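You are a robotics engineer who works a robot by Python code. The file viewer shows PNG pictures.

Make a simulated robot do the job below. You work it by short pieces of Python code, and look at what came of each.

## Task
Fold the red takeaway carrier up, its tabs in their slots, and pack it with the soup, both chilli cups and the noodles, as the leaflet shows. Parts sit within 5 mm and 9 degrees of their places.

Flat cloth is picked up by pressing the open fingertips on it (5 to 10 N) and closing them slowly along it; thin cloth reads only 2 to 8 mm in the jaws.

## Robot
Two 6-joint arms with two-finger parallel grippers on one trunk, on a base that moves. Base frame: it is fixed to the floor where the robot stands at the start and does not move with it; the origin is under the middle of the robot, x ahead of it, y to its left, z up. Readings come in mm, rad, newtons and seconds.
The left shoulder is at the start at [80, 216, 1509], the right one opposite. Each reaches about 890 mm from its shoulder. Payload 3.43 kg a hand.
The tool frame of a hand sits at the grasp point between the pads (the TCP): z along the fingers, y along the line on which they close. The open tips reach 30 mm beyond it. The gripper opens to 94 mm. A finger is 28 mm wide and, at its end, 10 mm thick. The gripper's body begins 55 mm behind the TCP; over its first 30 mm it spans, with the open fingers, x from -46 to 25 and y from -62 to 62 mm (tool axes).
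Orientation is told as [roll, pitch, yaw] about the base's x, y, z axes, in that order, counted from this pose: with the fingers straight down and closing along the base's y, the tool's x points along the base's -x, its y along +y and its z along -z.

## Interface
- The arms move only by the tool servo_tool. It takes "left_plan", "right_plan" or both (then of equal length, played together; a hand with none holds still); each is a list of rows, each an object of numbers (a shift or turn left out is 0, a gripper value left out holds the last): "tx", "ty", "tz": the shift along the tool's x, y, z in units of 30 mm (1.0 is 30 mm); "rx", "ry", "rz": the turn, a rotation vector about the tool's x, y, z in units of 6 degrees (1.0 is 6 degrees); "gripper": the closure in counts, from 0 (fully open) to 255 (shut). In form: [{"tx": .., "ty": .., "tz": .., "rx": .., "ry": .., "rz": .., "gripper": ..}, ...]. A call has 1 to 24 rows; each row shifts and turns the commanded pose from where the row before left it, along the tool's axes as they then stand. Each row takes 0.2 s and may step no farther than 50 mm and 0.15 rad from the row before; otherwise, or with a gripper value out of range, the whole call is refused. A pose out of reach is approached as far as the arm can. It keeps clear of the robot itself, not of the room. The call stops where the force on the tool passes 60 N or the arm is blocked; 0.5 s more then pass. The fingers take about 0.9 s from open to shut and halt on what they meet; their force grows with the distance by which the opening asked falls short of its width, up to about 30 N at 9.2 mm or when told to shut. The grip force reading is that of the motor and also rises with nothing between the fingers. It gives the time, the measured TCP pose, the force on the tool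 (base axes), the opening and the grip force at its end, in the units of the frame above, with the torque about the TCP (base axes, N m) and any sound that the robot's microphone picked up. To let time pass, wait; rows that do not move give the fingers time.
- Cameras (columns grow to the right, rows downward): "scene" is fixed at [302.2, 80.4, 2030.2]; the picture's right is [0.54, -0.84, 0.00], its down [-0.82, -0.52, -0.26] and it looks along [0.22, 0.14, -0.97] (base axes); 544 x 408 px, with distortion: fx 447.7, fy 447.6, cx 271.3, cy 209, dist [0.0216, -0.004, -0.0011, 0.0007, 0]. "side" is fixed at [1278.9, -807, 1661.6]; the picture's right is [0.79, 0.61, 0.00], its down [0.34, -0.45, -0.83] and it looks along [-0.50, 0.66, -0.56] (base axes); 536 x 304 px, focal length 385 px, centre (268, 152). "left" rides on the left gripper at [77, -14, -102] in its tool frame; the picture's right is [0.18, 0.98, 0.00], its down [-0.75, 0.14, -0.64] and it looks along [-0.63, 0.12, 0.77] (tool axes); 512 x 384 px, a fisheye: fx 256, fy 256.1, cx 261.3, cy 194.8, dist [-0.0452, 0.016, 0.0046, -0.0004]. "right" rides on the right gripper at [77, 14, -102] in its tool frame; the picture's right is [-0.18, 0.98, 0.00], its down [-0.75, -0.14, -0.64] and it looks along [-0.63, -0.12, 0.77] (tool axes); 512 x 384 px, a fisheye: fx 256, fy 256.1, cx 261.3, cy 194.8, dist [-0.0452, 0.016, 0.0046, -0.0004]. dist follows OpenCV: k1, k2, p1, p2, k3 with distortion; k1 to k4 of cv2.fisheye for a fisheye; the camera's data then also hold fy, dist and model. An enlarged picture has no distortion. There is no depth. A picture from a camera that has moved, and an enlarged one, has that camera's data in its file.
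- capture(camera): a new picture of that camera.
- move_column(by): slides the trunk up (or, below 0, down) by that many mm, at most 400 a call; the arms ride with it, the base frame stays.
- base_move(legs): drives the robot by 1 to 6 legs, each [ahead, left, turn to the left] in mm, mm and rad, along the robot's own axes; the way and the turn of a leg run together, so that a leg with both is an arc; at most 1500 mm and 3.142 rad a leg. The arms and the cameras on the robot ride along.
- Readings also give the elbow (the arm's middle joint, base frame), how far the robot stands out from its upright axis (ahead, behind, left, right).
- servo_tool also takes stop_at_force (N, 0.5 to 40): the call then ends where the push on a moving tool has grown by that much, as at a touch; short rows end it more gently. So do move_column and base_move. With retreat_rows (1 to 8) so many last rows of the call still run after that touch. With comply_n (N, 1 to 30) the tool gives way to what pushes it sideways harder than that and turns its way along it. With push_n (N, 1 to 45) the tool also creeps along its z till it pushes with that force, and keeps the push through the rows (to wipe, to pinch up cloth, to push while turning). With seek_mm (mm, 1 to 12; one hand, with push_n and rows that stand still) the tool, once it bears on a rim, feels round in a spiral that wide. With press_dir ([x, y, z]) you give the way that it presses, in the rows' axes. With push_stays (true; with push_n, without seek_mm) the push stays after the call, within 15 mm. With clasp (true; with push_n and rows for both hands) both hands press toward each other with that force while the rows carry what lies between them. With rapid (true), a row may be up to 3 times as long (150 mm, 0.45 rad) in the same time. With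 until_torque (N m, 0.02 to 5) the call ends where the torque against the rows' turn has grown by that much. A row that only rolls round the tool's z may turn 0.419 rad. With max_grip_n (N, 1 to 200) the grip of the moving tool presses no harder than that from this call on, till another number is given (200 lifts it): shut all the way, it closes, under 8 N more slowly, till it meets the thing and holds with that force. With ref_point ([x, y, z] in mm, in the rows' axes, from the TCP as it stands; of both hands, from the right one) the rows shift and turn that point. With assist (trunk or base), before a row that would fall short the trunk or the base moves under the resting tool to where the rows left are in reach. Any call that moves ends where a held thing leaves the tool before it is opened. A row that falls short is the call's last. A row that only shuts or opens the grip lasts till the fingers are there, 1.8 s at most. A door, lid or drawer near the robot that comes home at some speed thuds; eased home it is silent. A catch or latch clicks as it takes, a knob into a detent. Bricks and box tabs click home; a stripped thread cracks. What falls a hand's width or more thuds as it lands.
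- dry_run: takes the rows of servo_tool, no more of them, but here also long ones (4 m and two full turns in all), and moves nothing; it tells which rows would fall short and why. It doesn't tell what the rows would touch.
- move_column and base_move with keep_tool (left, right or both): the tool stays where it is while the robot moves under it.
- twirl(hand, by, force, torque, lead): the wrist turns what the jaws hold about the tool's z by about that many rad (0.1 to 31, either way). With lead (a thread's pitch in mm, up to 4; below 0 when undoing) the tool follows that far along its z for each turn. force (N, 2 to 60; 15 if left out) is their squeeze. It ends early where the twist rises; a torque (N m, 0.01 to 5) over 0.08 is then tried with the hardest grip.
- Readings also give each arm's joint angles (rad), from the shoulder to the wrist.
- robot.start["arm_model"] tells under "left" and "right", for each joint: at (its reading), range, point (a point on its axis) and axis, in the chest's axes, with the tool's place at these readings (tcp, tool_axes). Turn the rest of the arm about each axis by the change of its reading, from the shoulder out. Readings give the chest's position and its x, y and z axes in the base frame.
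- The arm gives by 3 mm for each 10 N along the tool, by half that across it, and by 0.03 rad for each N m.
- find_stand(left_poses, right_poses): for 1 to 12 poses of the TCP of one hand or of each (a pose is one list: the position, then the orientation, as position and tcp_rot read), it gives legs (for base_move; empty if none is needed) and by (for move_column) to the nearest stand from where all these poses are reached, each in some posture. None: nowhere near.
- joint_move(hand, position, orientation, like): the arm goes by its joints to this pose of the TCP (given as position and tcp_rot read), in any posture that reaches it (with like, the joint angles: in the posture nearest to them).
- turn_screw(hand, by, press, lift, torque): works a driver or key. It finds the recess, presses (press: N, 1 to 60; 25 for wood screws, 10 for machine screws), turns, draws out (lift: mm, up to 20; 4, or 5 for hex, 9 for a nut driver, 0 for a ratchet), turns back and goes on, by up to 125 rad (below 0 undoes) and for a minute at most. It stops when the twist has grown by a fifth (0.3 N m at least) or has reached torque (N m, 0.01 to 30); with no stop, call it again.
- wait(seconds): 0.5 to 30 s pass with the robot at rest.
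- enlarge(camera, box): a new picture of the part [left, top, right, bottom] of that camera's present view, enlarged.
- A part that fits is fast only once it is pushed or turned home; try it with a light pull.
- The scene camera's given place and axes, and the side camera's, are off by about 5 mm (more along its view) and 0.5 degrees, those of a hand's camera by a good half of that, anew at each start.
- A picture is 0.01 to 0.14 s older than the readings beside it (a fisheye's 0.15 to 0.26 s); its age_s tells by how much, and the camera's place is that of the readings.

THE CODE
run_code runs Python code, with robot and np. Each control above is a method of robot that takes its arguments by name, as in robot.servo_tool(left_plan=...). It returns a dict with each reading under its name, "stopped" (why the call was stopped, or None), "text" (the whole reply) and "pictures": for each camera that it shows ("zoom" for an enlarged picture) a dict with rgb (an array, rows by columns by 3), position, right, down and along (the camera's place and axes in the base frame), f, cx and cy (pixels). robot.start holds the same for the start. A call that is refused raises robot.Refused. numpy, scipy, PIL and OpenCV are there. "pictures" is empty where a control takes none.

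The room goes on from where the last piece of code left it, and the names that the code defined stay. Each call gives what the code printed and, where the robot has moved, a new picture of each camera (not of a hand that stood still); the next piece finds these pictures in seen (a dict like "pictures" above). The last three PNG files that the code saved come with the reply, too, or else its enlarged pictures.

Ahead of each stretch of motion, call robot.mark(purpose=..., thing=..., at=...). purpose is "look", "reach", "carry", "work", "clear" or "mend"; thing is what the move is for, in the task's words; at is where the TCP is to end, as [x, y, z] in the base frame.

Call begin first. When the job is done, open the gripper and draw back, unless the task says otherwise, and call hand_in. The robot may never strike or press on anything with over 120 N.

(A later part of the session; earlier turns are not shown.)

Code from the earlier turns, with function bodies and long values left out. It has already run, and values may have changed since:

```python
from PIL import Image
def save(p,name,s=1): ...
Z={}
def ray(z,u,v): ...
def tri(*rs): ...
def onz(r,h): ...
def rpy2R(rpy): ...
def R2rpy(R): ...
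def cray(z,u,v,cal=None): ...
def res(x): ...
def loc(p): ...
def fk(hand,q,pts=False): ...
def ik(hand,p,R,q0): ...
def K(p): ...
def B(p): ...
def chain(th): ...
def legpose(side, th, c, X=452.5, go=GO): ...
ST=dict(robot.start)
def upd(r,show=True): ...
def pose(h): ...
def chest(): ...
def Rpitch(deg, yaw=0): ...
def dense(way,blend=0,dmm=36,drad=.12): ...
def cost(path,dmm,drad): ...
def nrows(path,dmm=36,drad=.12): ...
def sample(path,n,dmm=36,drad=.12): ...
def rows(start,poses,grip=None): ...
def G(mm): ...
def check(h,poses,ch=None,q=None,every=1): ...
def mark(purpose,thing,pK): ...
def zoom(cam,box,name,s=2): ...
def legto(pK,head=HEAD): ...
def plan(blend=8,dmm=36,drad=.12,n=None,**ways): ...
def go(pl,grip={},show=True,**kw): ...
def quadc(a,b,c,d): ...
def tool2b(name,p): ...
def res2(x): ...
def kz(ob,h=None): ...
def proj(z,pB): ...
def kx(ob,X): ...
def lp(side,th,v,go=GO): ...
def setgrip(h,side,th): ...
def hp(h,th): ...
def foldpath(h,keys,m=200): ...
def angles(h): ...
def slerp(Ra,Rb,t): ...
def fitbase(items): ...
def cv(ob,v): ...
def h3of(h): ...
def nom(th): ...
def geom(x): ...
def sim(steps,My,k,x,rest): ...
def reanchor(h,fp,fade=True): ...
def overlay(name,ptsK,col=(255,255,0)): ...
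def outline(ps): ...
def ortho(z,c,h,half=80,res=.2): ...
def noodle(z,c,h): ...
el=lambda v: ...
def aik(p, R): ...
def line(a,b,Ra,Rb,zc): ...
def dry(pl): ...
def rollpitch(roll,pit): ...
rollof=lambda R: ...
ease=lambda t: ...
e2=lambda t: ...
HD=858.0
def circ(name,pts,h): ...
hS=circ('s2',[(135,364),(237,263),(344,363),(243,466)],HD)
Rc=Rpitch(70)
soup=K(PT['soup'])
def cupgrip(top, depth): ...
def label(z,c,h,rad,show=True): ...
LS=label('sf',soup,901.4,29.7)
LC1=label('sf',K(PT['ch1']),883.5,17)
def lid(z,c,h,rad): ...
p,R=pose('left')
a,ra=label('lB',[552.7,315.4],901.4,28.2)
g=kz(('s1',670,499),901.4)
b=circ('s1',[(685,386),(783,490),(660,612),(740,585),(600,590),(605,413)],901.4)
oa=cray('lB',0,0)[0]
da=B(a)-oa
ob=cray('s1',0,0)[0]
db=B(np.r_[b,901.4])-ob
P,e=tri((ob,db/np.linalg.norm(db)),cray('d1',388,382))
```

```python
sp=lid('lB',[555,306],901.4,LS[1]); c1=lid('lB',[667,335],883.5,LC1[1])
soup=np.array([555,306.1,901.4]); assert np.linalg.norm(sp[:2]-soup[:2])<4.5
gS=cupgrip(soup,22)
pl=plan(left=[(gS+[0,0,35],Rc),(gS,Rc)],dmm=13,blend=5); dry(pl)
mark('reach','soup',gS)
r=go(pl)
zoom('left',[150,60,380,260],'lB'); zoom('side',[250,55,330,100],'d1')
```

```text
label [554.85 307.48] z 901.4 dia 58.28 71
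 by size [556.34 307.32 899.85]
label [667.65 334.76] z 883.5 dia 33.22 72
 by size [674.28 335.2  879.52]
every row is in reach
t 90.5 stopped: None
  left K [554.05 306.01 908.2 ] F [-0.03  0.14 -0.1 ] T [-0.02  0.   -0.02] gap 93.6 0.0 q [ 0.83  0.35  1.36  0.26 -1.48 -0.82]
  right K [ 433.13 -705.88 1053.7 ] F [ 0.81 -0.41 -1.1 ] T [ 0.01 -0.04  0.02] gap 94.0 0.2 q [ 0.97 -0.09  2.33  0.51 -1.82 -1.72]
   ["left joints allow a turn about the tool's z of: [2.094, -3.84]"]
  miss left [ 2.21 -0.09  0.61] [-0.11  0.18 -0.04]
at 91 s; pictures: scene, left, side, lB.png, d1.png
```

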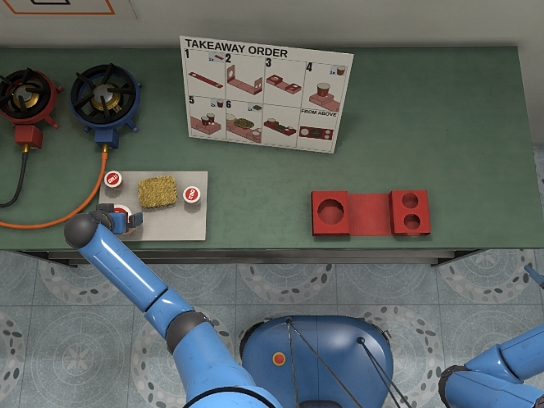

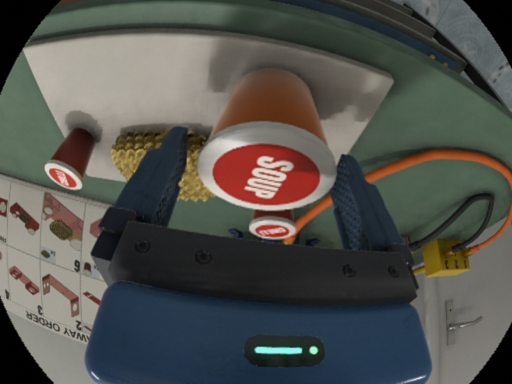

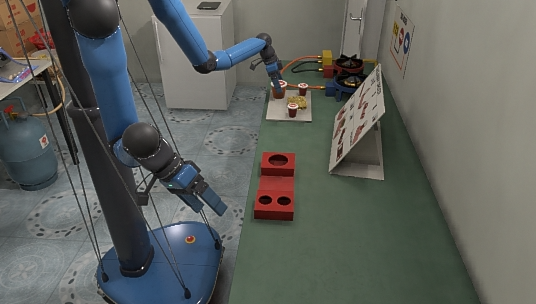

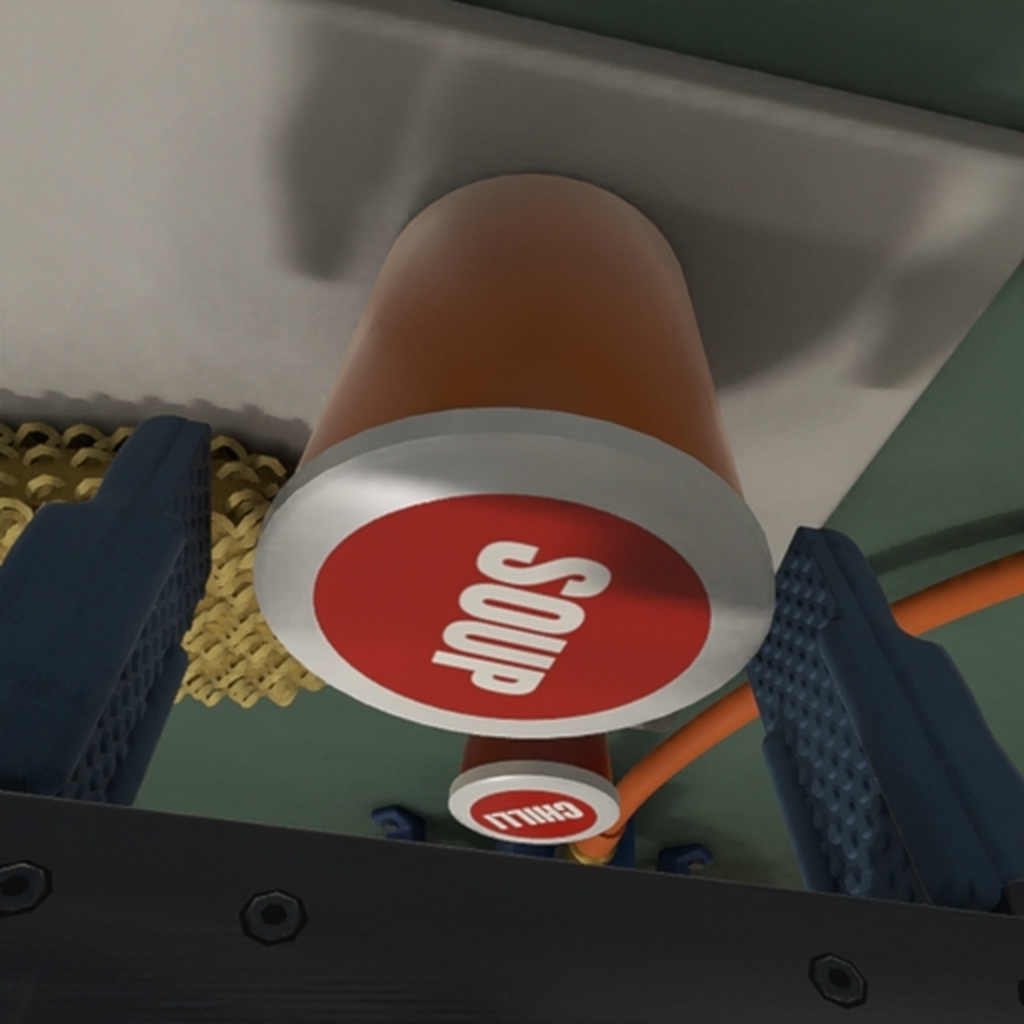

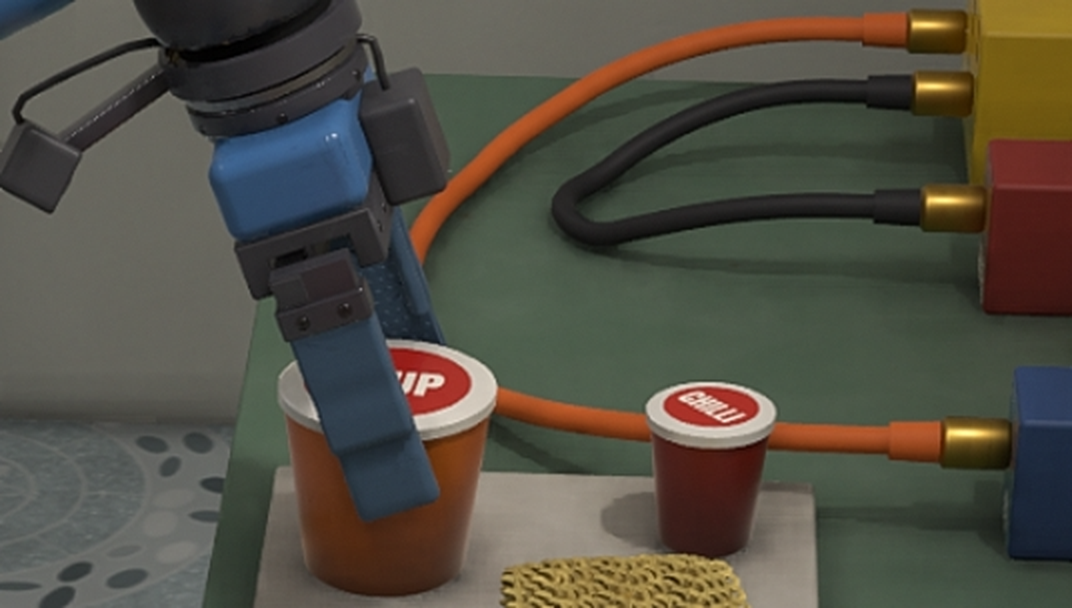

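```python
r=upd(robot.servo_tool(left_plan=[{'gripper':255}],max_grip_n=13))
assert 70<ST['left_finger_gap']<80
p,R=pose('left'); off=np.array([p[0]-soup[0],0,0]); zS=p[2]
over=np.r_[hS,p[2]+44]+off
pl=plan(left=[(p+[0,0,66],Rc),(np.array([over[0],over[1]+60,p[2]+66]),Rc),(over,Rc)],dmm=32,blend=9); check('left',pl['left']); dry(pl); print(len(pl['left']))
mark('carry','soup',np.r_[over[:2],zS-6])
r=go(pl)
r=upd(robot.wait(seconds=.5))
zoom('left',[150,30,380,250],'lB'); zoom('side',[225,105,335,185],'d1'); zoom('scene',[285,170,375,245],'s1')
```

```text
t 92.4 stopped: None
  left K [553.71 306.23 907.9 ] F [ 0.55  0.12 -0.1 ] T [-0.02  0.02 -0.02] gap 76.4 12.0 q [ 0.83  0.35  1.36  0.25 -1.48 -0.82]
  right K [ 433.24 -705.71 1053.7 ] F [-0.34  0.22  0.8 ] T [-0.   -0.02  0.01] gap 94.0 0.1 q [ 0.97 -0.09  2.33  0.51 -1.83 -1.72]
   ["left joints allow a turn about the tool's z of: [2.094, -3.84]"]
left err 0.0 margin 0.3 end [-0.53  0.17  1.76 -0.17 -1.62  0.49] min [-0.53  0.01  1.4  -0.17 -1.7  -0.81] max [ 0.83  0.36  2.02  0.25 -1.51  0.49] step 0.0934415813457532
every row is in reach
22
t 97.3 stopped: None
  left K [ 580.71 -252.04  950.8 ] F [-0.36  0.36 -2.  ] T [-0.02 -0.01  0.  ] gap 76.4 11.7 q [-0.52  0.17  1.76 -0.17 -1.62  0.49]
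  right K [ 433.24 -706.07 1053.5 ] F [0.03 0.22 0.4 ] T [ 0.    0.   -0.02] gap 94.0 0.1 q [ 0.97 -0.09  2.33  0.51 -1.82 -1.72]
   ["left joints allow a turn about the tool's z of: [3.491, -2.443]"]
  miss left [-1.73  0.12 -1.1 ] [ 0.05  0.06 -0.09]
t 97.8 stopped: None
  left K [ 581.83 -252.17  949.4 ] F [ 0.2  -0.25 -2.2 ] T [ 0.02  0.02 -0.01] gap 76.4 11.3 q [-0.52  0.17  1.76 -0.17 -1.62  0.49]
  right K [ 433.33 -706.12 1053.5 ] F [ 0.52  0.26 -0.5 ] T [ 0.02 -0.01  0.01] gap 94.0 0.1 q [ 0.97 -0.09  2.33  0.51 -1.82 -1.72]
at 98 s; pictures: scene, left, side, lB.png, d1.png, s1.png
```

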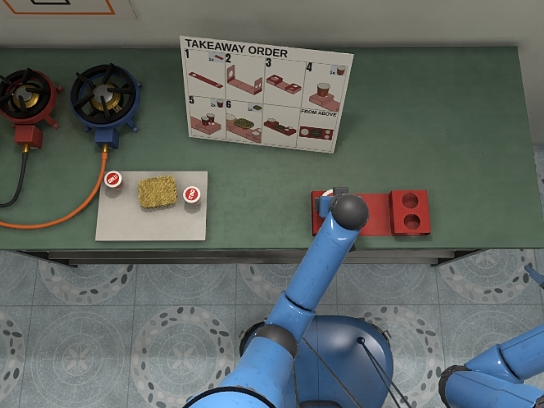

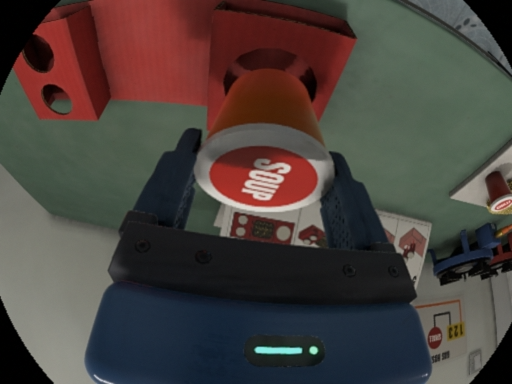

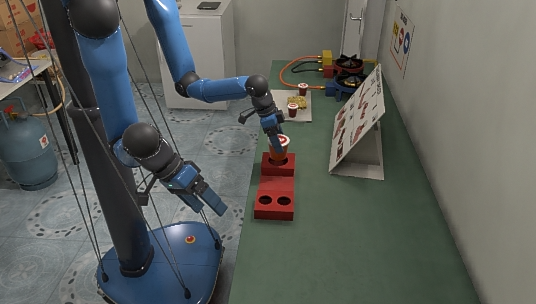

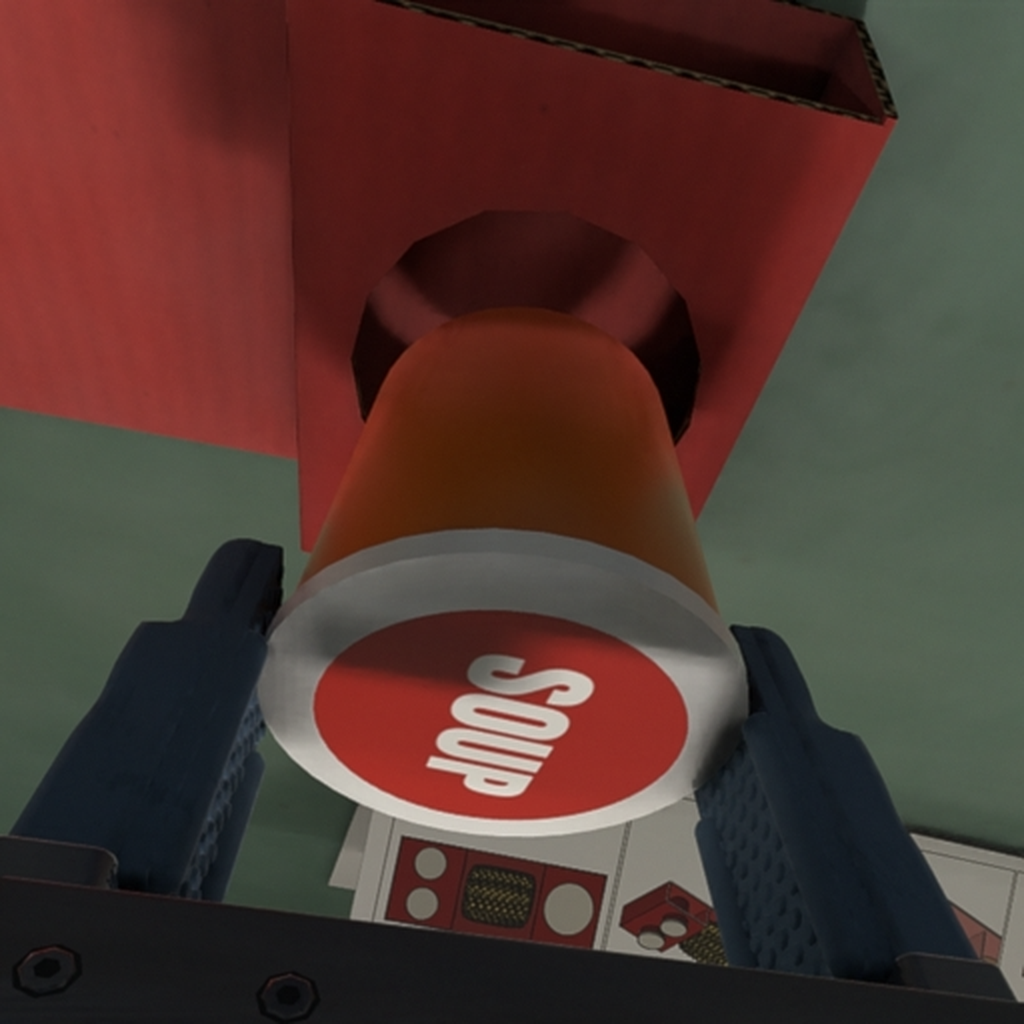

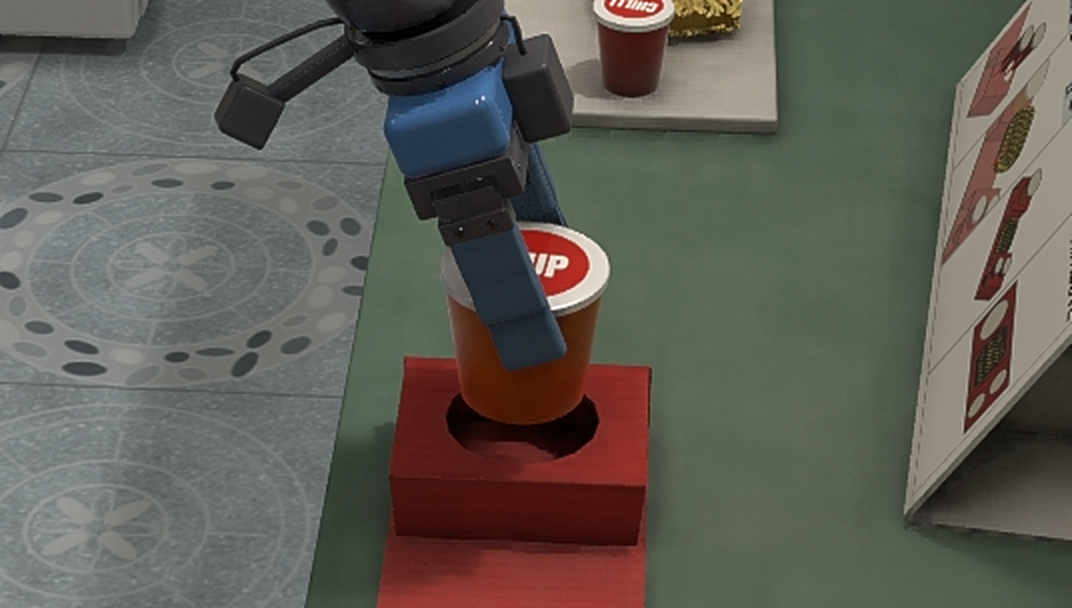

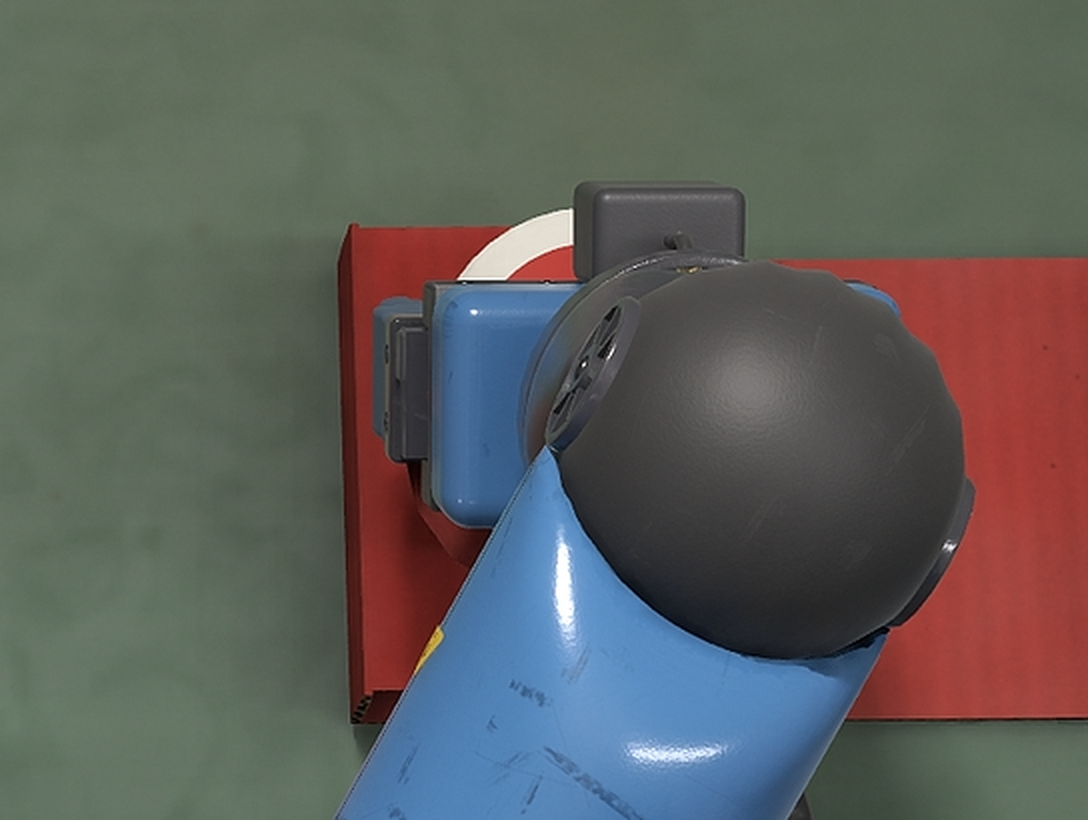

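```python
p,R=pose('left')
hh=circ('lB',[(352,358),(367,295),(415,241),(483,211),(560,210),(633,243),(683,297),(700,360),(693,414),(361,413)],HD)
a,_=label('lB',hS,p[2]-6.5,LS[1]); d=hh-a[:2]; print(d)
assert np.linalg.norm(d)<4
dd=np.r_[(d+(over[:2]-p[:2]))/2,0]; print(dd)
tg=p+dd; tg[2]=zS-5.8+6
r=go(plan(left=[(p+dd-[0,0,10],R),(tg,R)],dmm=10,blend=4)); assert not r['stopped']
p,R=pose('left')
r=go(plan(left=[(p-[0,0,11],R)],dmm=2,blend=0),stop_at_force=2.5)
zoom('left',[150,30,380,250],'lB'); zoom('side',[225,115,335,185],'d1')
```

```text
circle [ 582.9  -252.24] dia 72.3
label [ 584.73 -252.15] z 942.9 dia 59.64 55
[-1.83 -0.09]
[-0.6  -0.04  0.  ]
t 99.2 stopped: None
  left K [ 581.58 -252.36  910.1 ] F [ 0.14  0.03 -2.8 ] T [-0.   -0.02 -0.03] gap 76.4 11.1 q [-0.52  0.15  1.65 -0.17 -1.5   0.51]
  right K [ 433.3  -705.99 1053.6 ] F [ 0.08 -0.05  0.  ] T [-0.01 -0.    0.03] gap 94.0 0.0 q [ 0.97 -0.09  2.33  0.51 -1.82 -1.72]
   ["left joints allow a turn about the tool's z of: [3.491, -2.443]"]
  miss left [ 0.36 -0.15  2.  ] [0. 0. 0.]
t 101.1 stopped: None
  left K [ 580.73 -253.12  898.9 ] F [ 0.51 -0.69 -2.2 ] T [-0.    0.04  0.01] gap 76.4 11.7 q [-0.52  0.14  1.62 -0.17 -1.47  0.52]
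  right K [ 433.21 -705.93 1053.6 ] F [-0.31  0.44 -0.6 ] T [-0.02  0.01  0.01] gap 94.0 0.2 q [ 0.97 -0.09  2.33  0.51 -1.82 -1.72]
   ["left joints allow a turn about the tool's z of: [3.491, -2.443]"]
  miss left [-0.85 -0.76 -0.2 ] [0. 0. 0.]
at 101 s; pictures: scene, left, side, lB.png, d1.png
```

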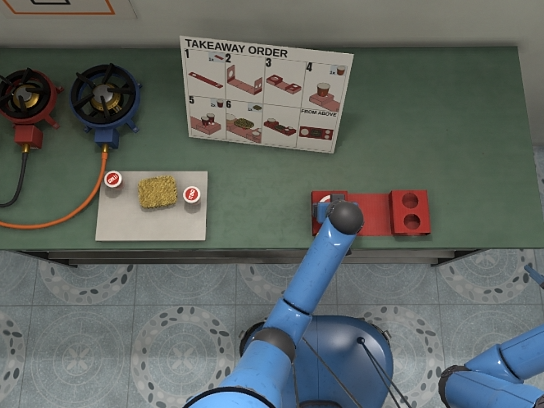

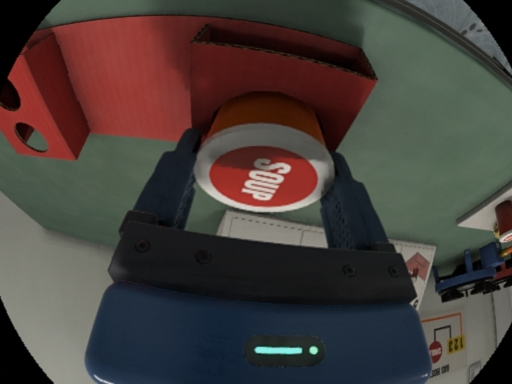

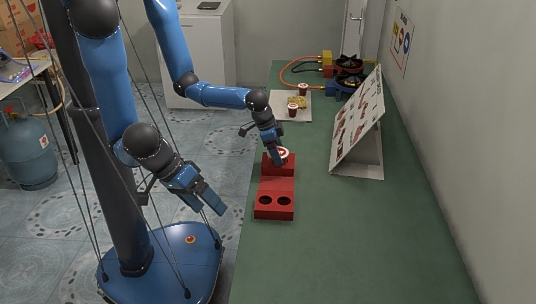

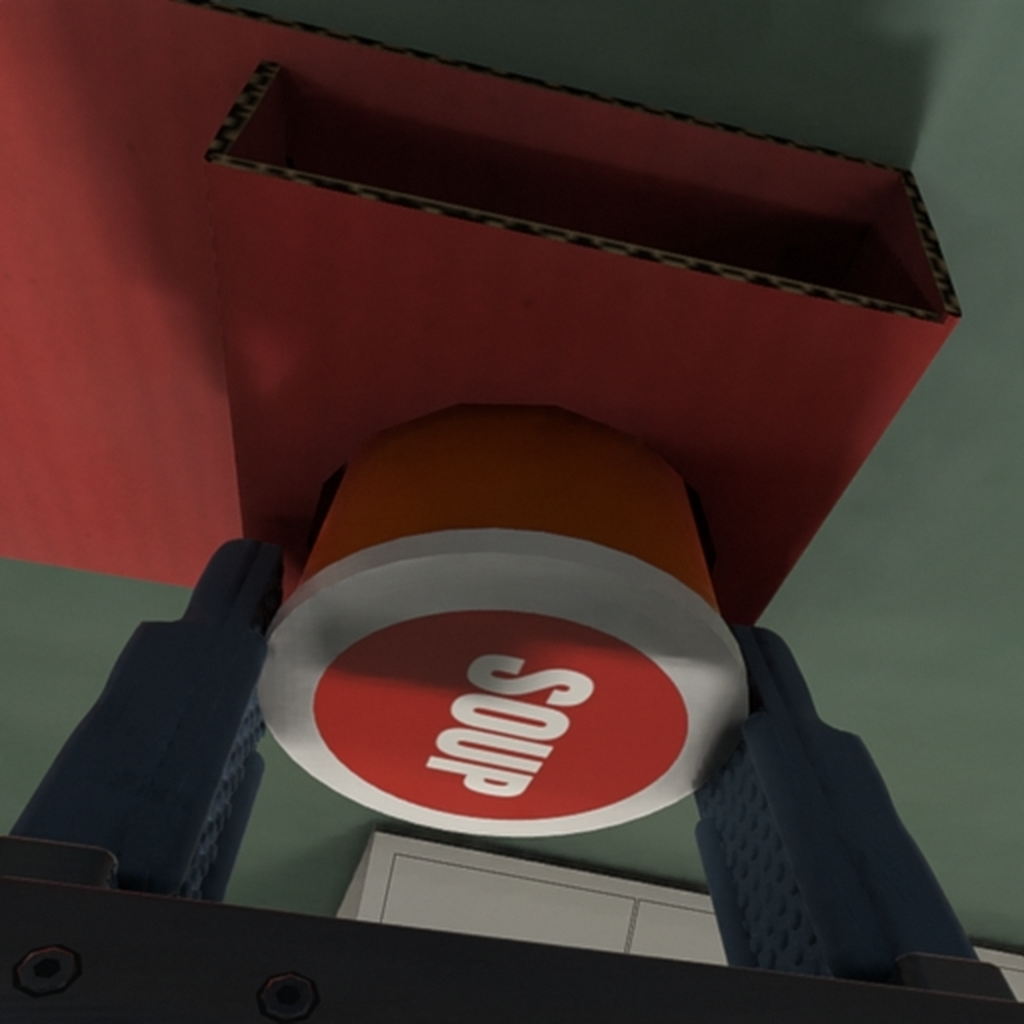

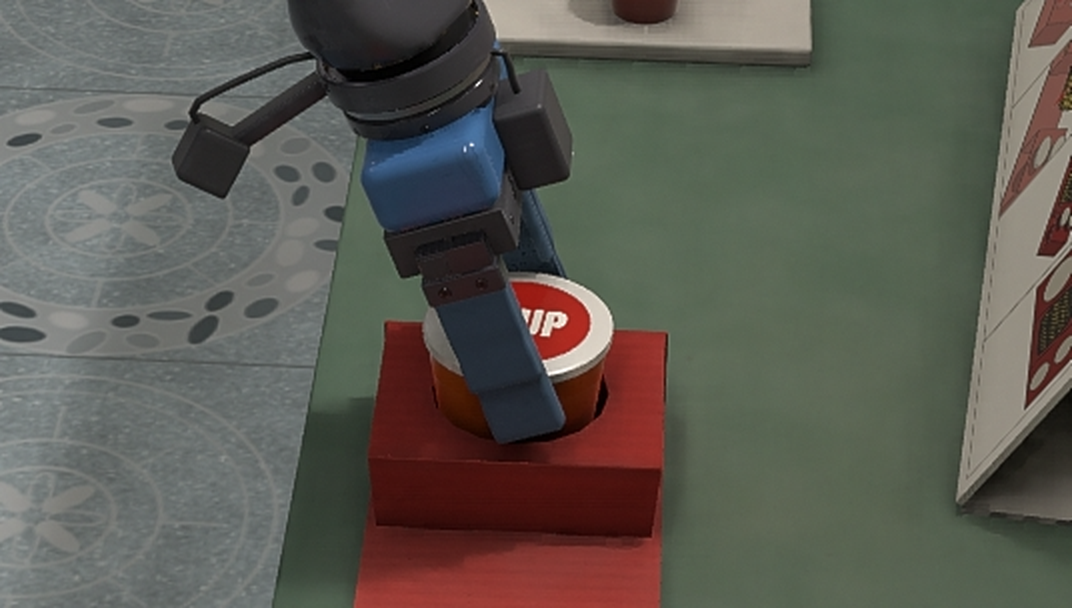

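```python
p,R=pose('left')
r=go(plan(left=[(p+[1.2,.8,-2.5],R),(p+[1.2,.8,-7],R)],dmm=1.6,blend=0),stop_at_force=2.5)
zoom('left',[150,30,380,250],'lB'); zoom('side',[225,115,335,185],'d1')
```

```text
t 102.4 stopped: stopped in row 3 (left hand): the force on the tool changed by as much as was asked; the commanded pose now lies on the row's line, as far along as the tool got
  left K [ 582.2  -253.24  898.9 ] F [-0.83 -0.18 -1.9 ] T [ 0.01 -0.01  0.03] gap 76.4 11.4 q [-0.52  0.14  1.62 -0.17 -1.47  0.52]
  right K [ 433.21 -705.93 1053.5 ] F [0.02 0.58 0.  ] T [0.   0.   0.01] gap 94.0 0.1 q [ 0.97 -0.09  2.33  0.51 -1.82 -1.72]
   ["left joints allow a turn about the tool's z of: [3.491, -2.443]", "stopped in row 3 (left hand): the force on the tool changed by as much as was asked; the commanded pose now lies on the row's line, as far along as the tool got"]
  miss left [ 0.27 -0.92  7.  ] [0. 0. 0.]
at 102 s; pictures: scene, side, lB.png, d1.png
```

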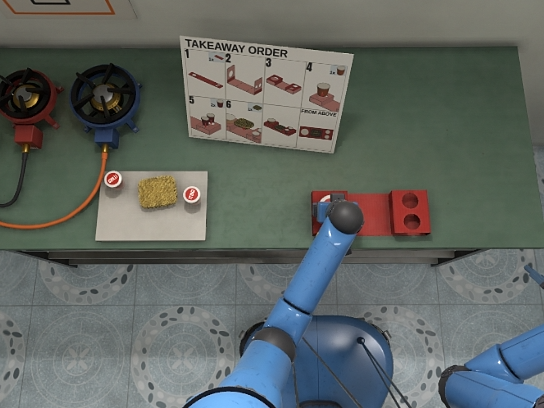

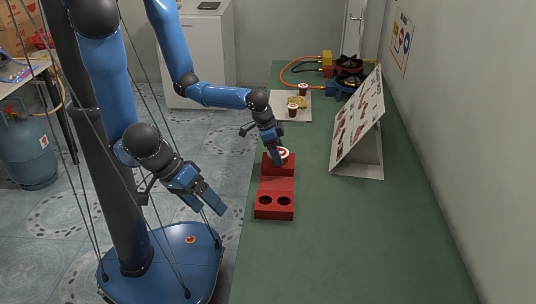

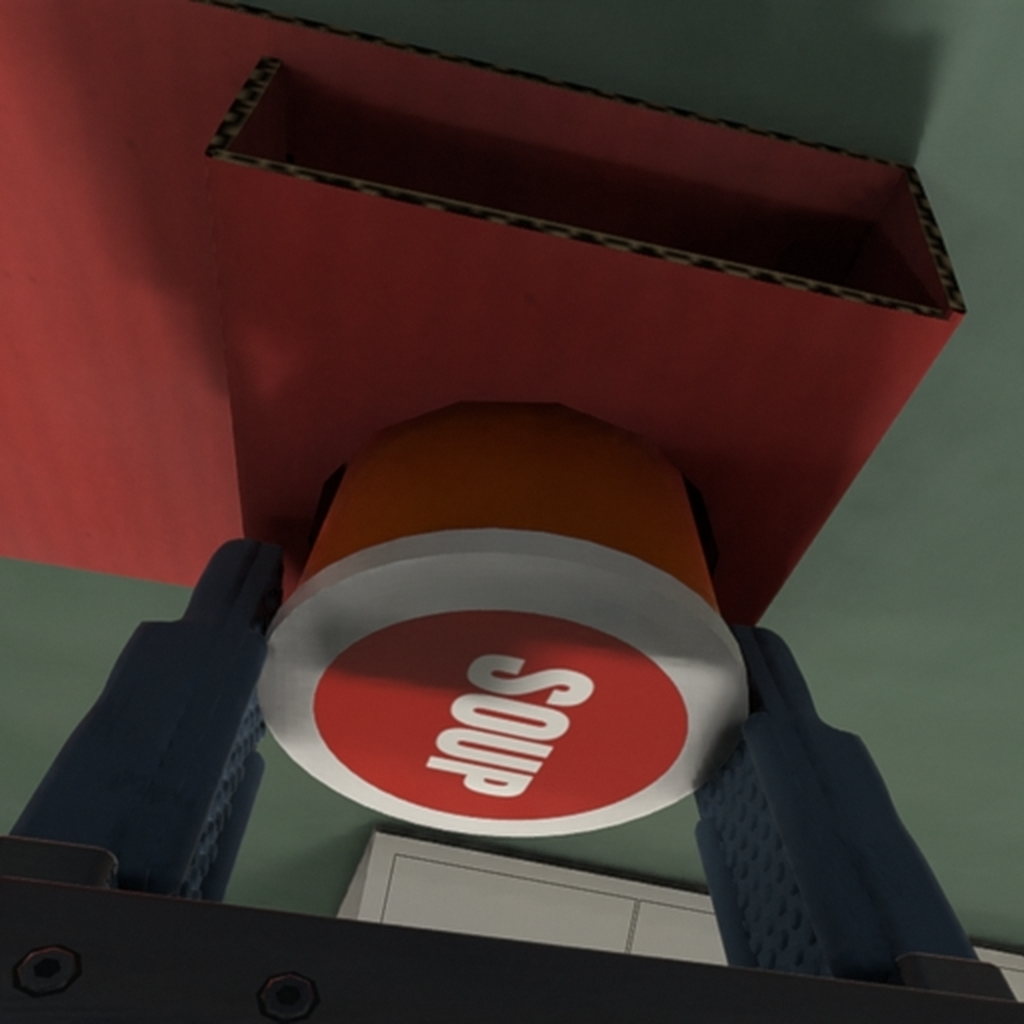

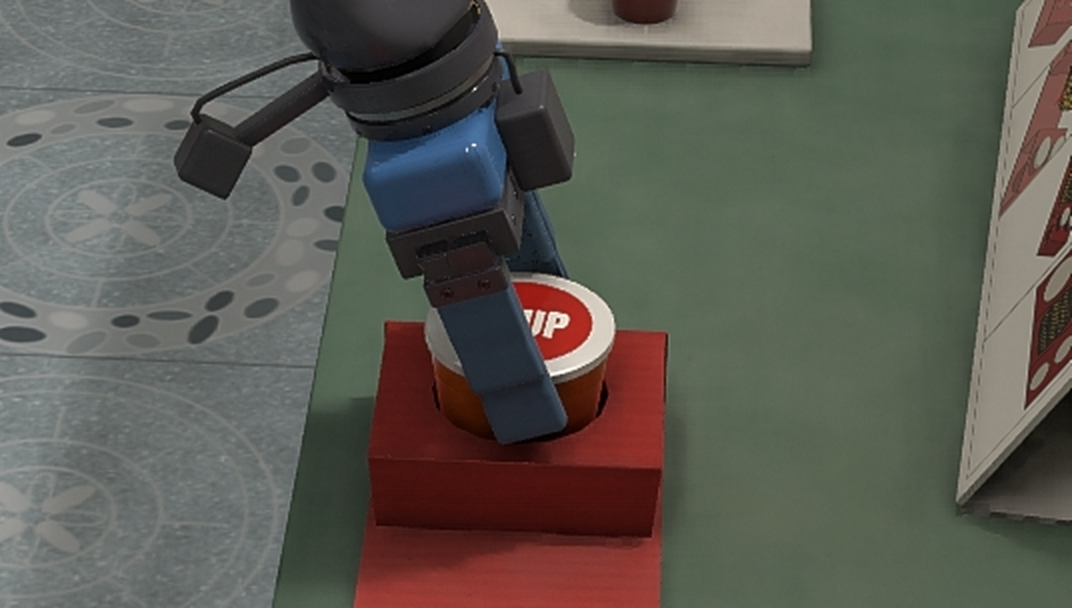

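```python
side_h=[(480,148),(520,158),(560,163),(700,172),(760,175)]
sc_h=np.array([(160,30),(152,100),(135,170),(112,230),(80,290),(40,355),(5,400)],float)
sc_d=np.array([np.interp(np.linspace(0,6,300),np.arange(7),sc_h[:,i]) for i in(0,1)]).T
for s_ in side_h:
    b=min((tri(cray('df',*s_),cray('sf',*q)) for q in sc_d),key=lambda t:t[1][0]); print('hose',K(b[0]),round(b[1][0],1))
mark('clear','soup',pose('left')[0]+[0,0,45])
r=upd(robot.servo_tool(left_plan=[{'gripper':0}]))
p,R=pose('left')
Rc=Rpitch(74,35); c1=np.array([669.3,334.8,883.5]); gC=cupgrip(c1,9.5); print(gC)
pl=plan(left=[(p+[0,0,62],R),(gC+[-10,-50,50],Rc),(gC+[0,0,30],Rc)],blend=8); check('left',pl['left']+[(gC,Rc)]); dry({'left':pl['left']+[(gC,Rc)]}); print(len(pl['left']))
rw=rows(pose('left'),pl['left']); rw[8]['gripper']=G(62)
mark('reach','far chilli cup',gC)
r=upd(robot.servo_tool(left_plan=rw))
r=upd(robot.wait(seconds=.5),False)
zoom('left',[200,90,340,220],'lB'); zoom('side',[262,62,342,107],'d1'); zoom('scene',[300,165,440,270],'s2')
lid('lB',c1,883.5,LC1[1]); label('s2',hS,892,LS[1])
```

```text
hose [607.68 416.32 844.6 ] 2.3
hose [623.47 409.47 842.65] 0.0
hose [641.33 398.21 846.13] 0.1
hose [702.08 375.46 854.61] 0.0
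hose [728.03 373.94 854.88] 0.1
t 103.3 stopped: None
  left K [ 581.75 -252.83  900.2 ] F [-0.39  0.13 -0.6 ] T [-0.    0.01  0.01] gap 94.1 0.0 q [-0.52  0.15  1.62 -0.17 -1.47  0.52]
  right K [ 433.02 -706.04 1053.6 ] F [ 0.61 -0.16  0.1 ] T [-0.04 -0.   -0.01] gap 94.0 0.0 q [ 0.97 -0.09  2.33  0.51 -1.82 -1.72]
   ["left joints allow a turn about the tool's z of: [3.491, -2.443]"]
[664.17 331.21 902.84]
left err 0.0001 margin 0.35 end [ 0.65  0.7   0.78  0.01 -1.2  -0.04] min [-0.53  0.11  0.78 -0.17 -1.66 -0.04] max [ 0.65  0.7   1.86  0.01 -1.2   0.51] step 0.15059687848489678
every row is in reach
20
t 107.8 stopped: None
  left K [662.2  331.17 931.2 ] F [ 0.3   0.28 -0.8 ] T [-0.05  0.05 -0.01] gap 62.0 0.2 q [ 0.65  0.68  0.91  0.01 -1.31 -0.04]
  right K [ 433.13 -705.88 1053.7 ] F [0.61 0.2  0.7 ] T [-0.   -0.02  0.03] gap 94.0 0.1 q [ 0.97 -0.09  2.33  0.51 -1.82 -1.72]
   ["left joints allow a turn about the tool's z of: [2.967, -2.967]"]
label [669.29 333.55] z 883.5 dia 33.83 72
 by size [670.2  334.37 882.16]
label [ 583.4  -252.67] z 892 dia 58.81 72
at 108 s; pictures: scene, left, side, lB.png, d1.png, s2.png
```

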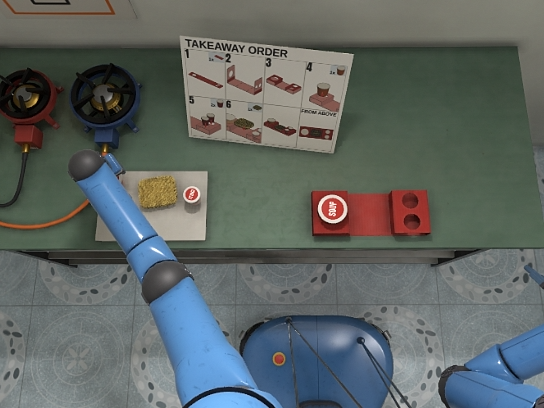

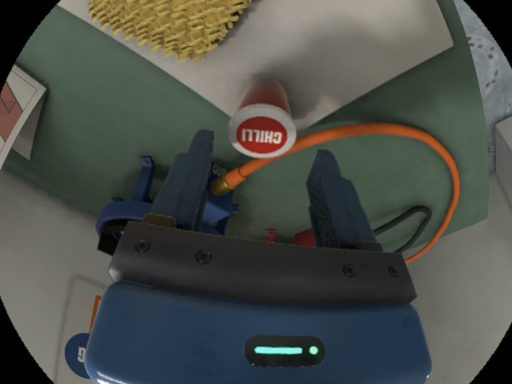

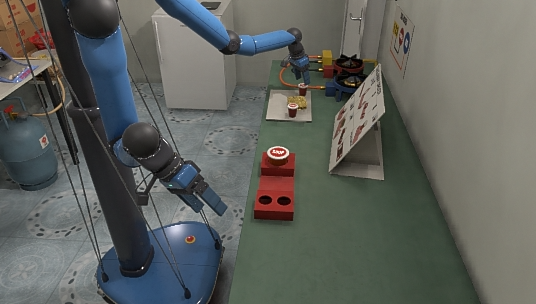

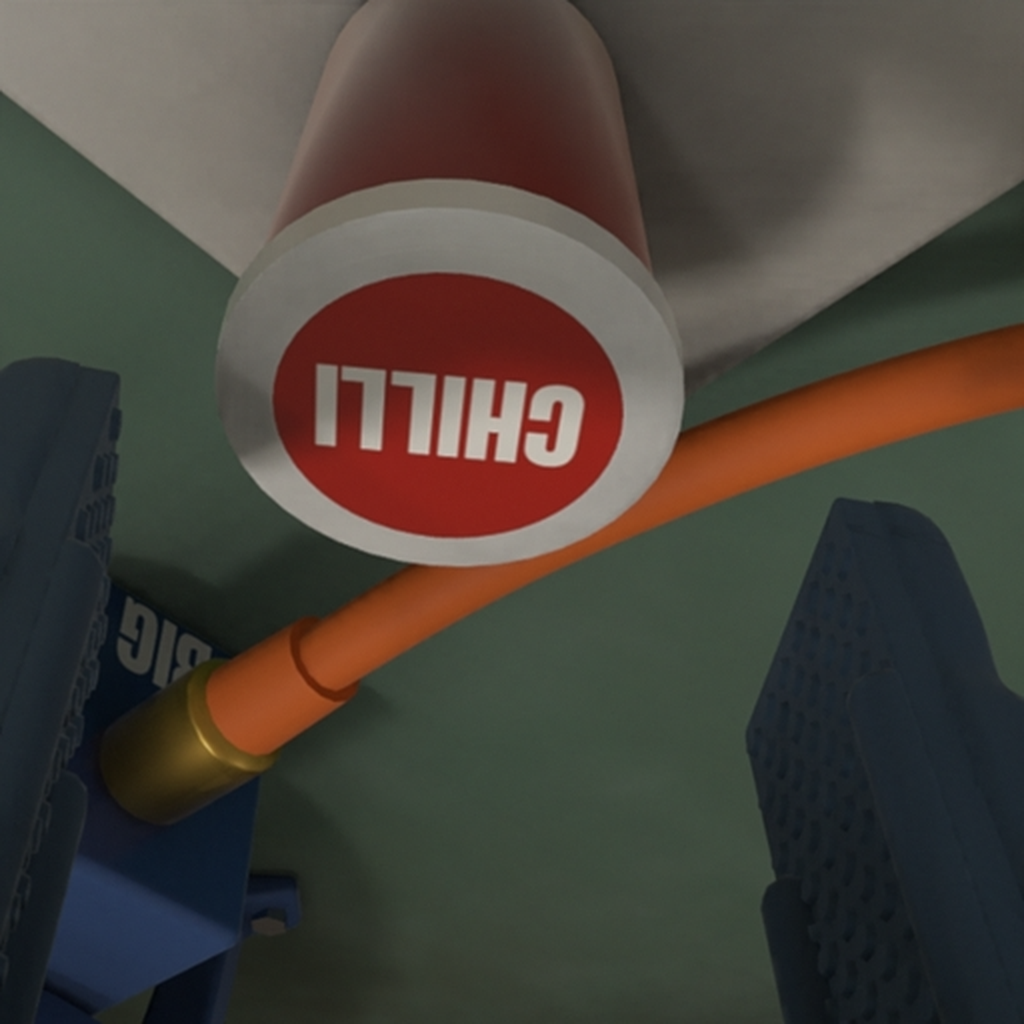

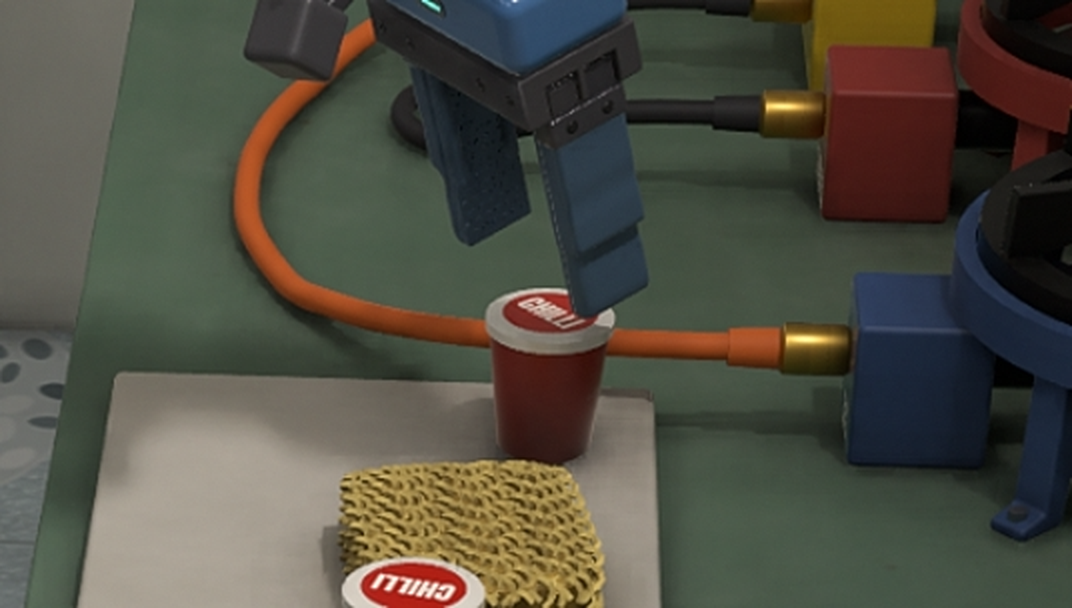

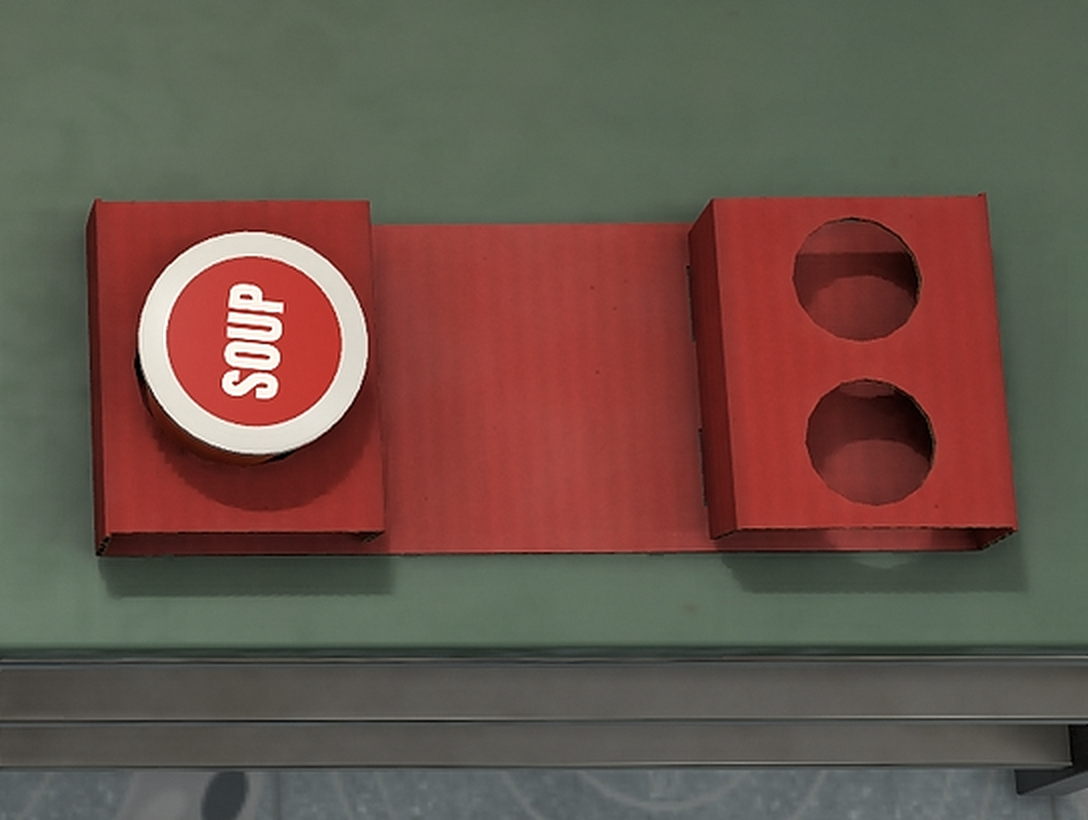

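```python
c1=np.array([669.6,334.2,883.0]); gC=cupgrip(c1,9.5); print(chest()[0])
r=go(plan(left=[(gC,Rc)],dmm=10,blend=0)); assert not r['stopped']
assert abs(pose('left')[0][2]-gC[2])<2.2
r=upd(robot.servo_tool(left_plan=[{'gripper':255}],max_grip_n=10))
zoom('left',[200,90,340,220],'lB'); zoom('side',[262,62,342,107],'d1')
inh=lid('lB',c1,883,LC1[1])
```

```text
[  80.29 -262.12 1420.1 ]
t 109.7 stopped: None
  left K [664.43 332.22 903.4 ] F [ 0.3   0.64 -0.4 ] T [-0.04 -0.    0.01] gap 62.0 0.0 q [ 0.65  0.7   0.78  0.01 -1.2  -0.04]
  right K [ 433.13 -705.88 1053.7 ] F [ 0.61  0.2  -0.8 ] T [-0.01 -0.01  0.  ] gap 94.0 0.1 q [ 0.97 -0.09  2.33  0.51 -1.82 -1.72]
   ["left joints allow a turn about the tool's z of: [2.967, -2.967]"]
  miss left [-0.04  1.61  1.06] [ 0.14 -0.1   0.03]
t 111.4 stopped: None
  left K [664.53 330.72 901.9 ] F [ 0.54 -1.19  1.3 ] T [-0.01 -0.05  0.01] gap 45.1 7.8 q [ 0.65  0.71  0.76  0.01 -1.2  -0.04]
  right K [ 433.13 -705.88 1053.7 ] F [ 0.39 -0.13  0.4 ] T [-0.01  0.02  0.02] gap 94.0 0.1 q [ 0.97 -0.09  2.33  0.51 -1.82 -1.72]
   ["left joints allow a turn about the tool's z of: [2.967, -2.967]"]
label [669.34 334.53] z 883 dia 34.0 61
 by size [669.82 334.99 882.44]
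at 111 s; pictures: scene, left, side, lB.png, d1.png
```

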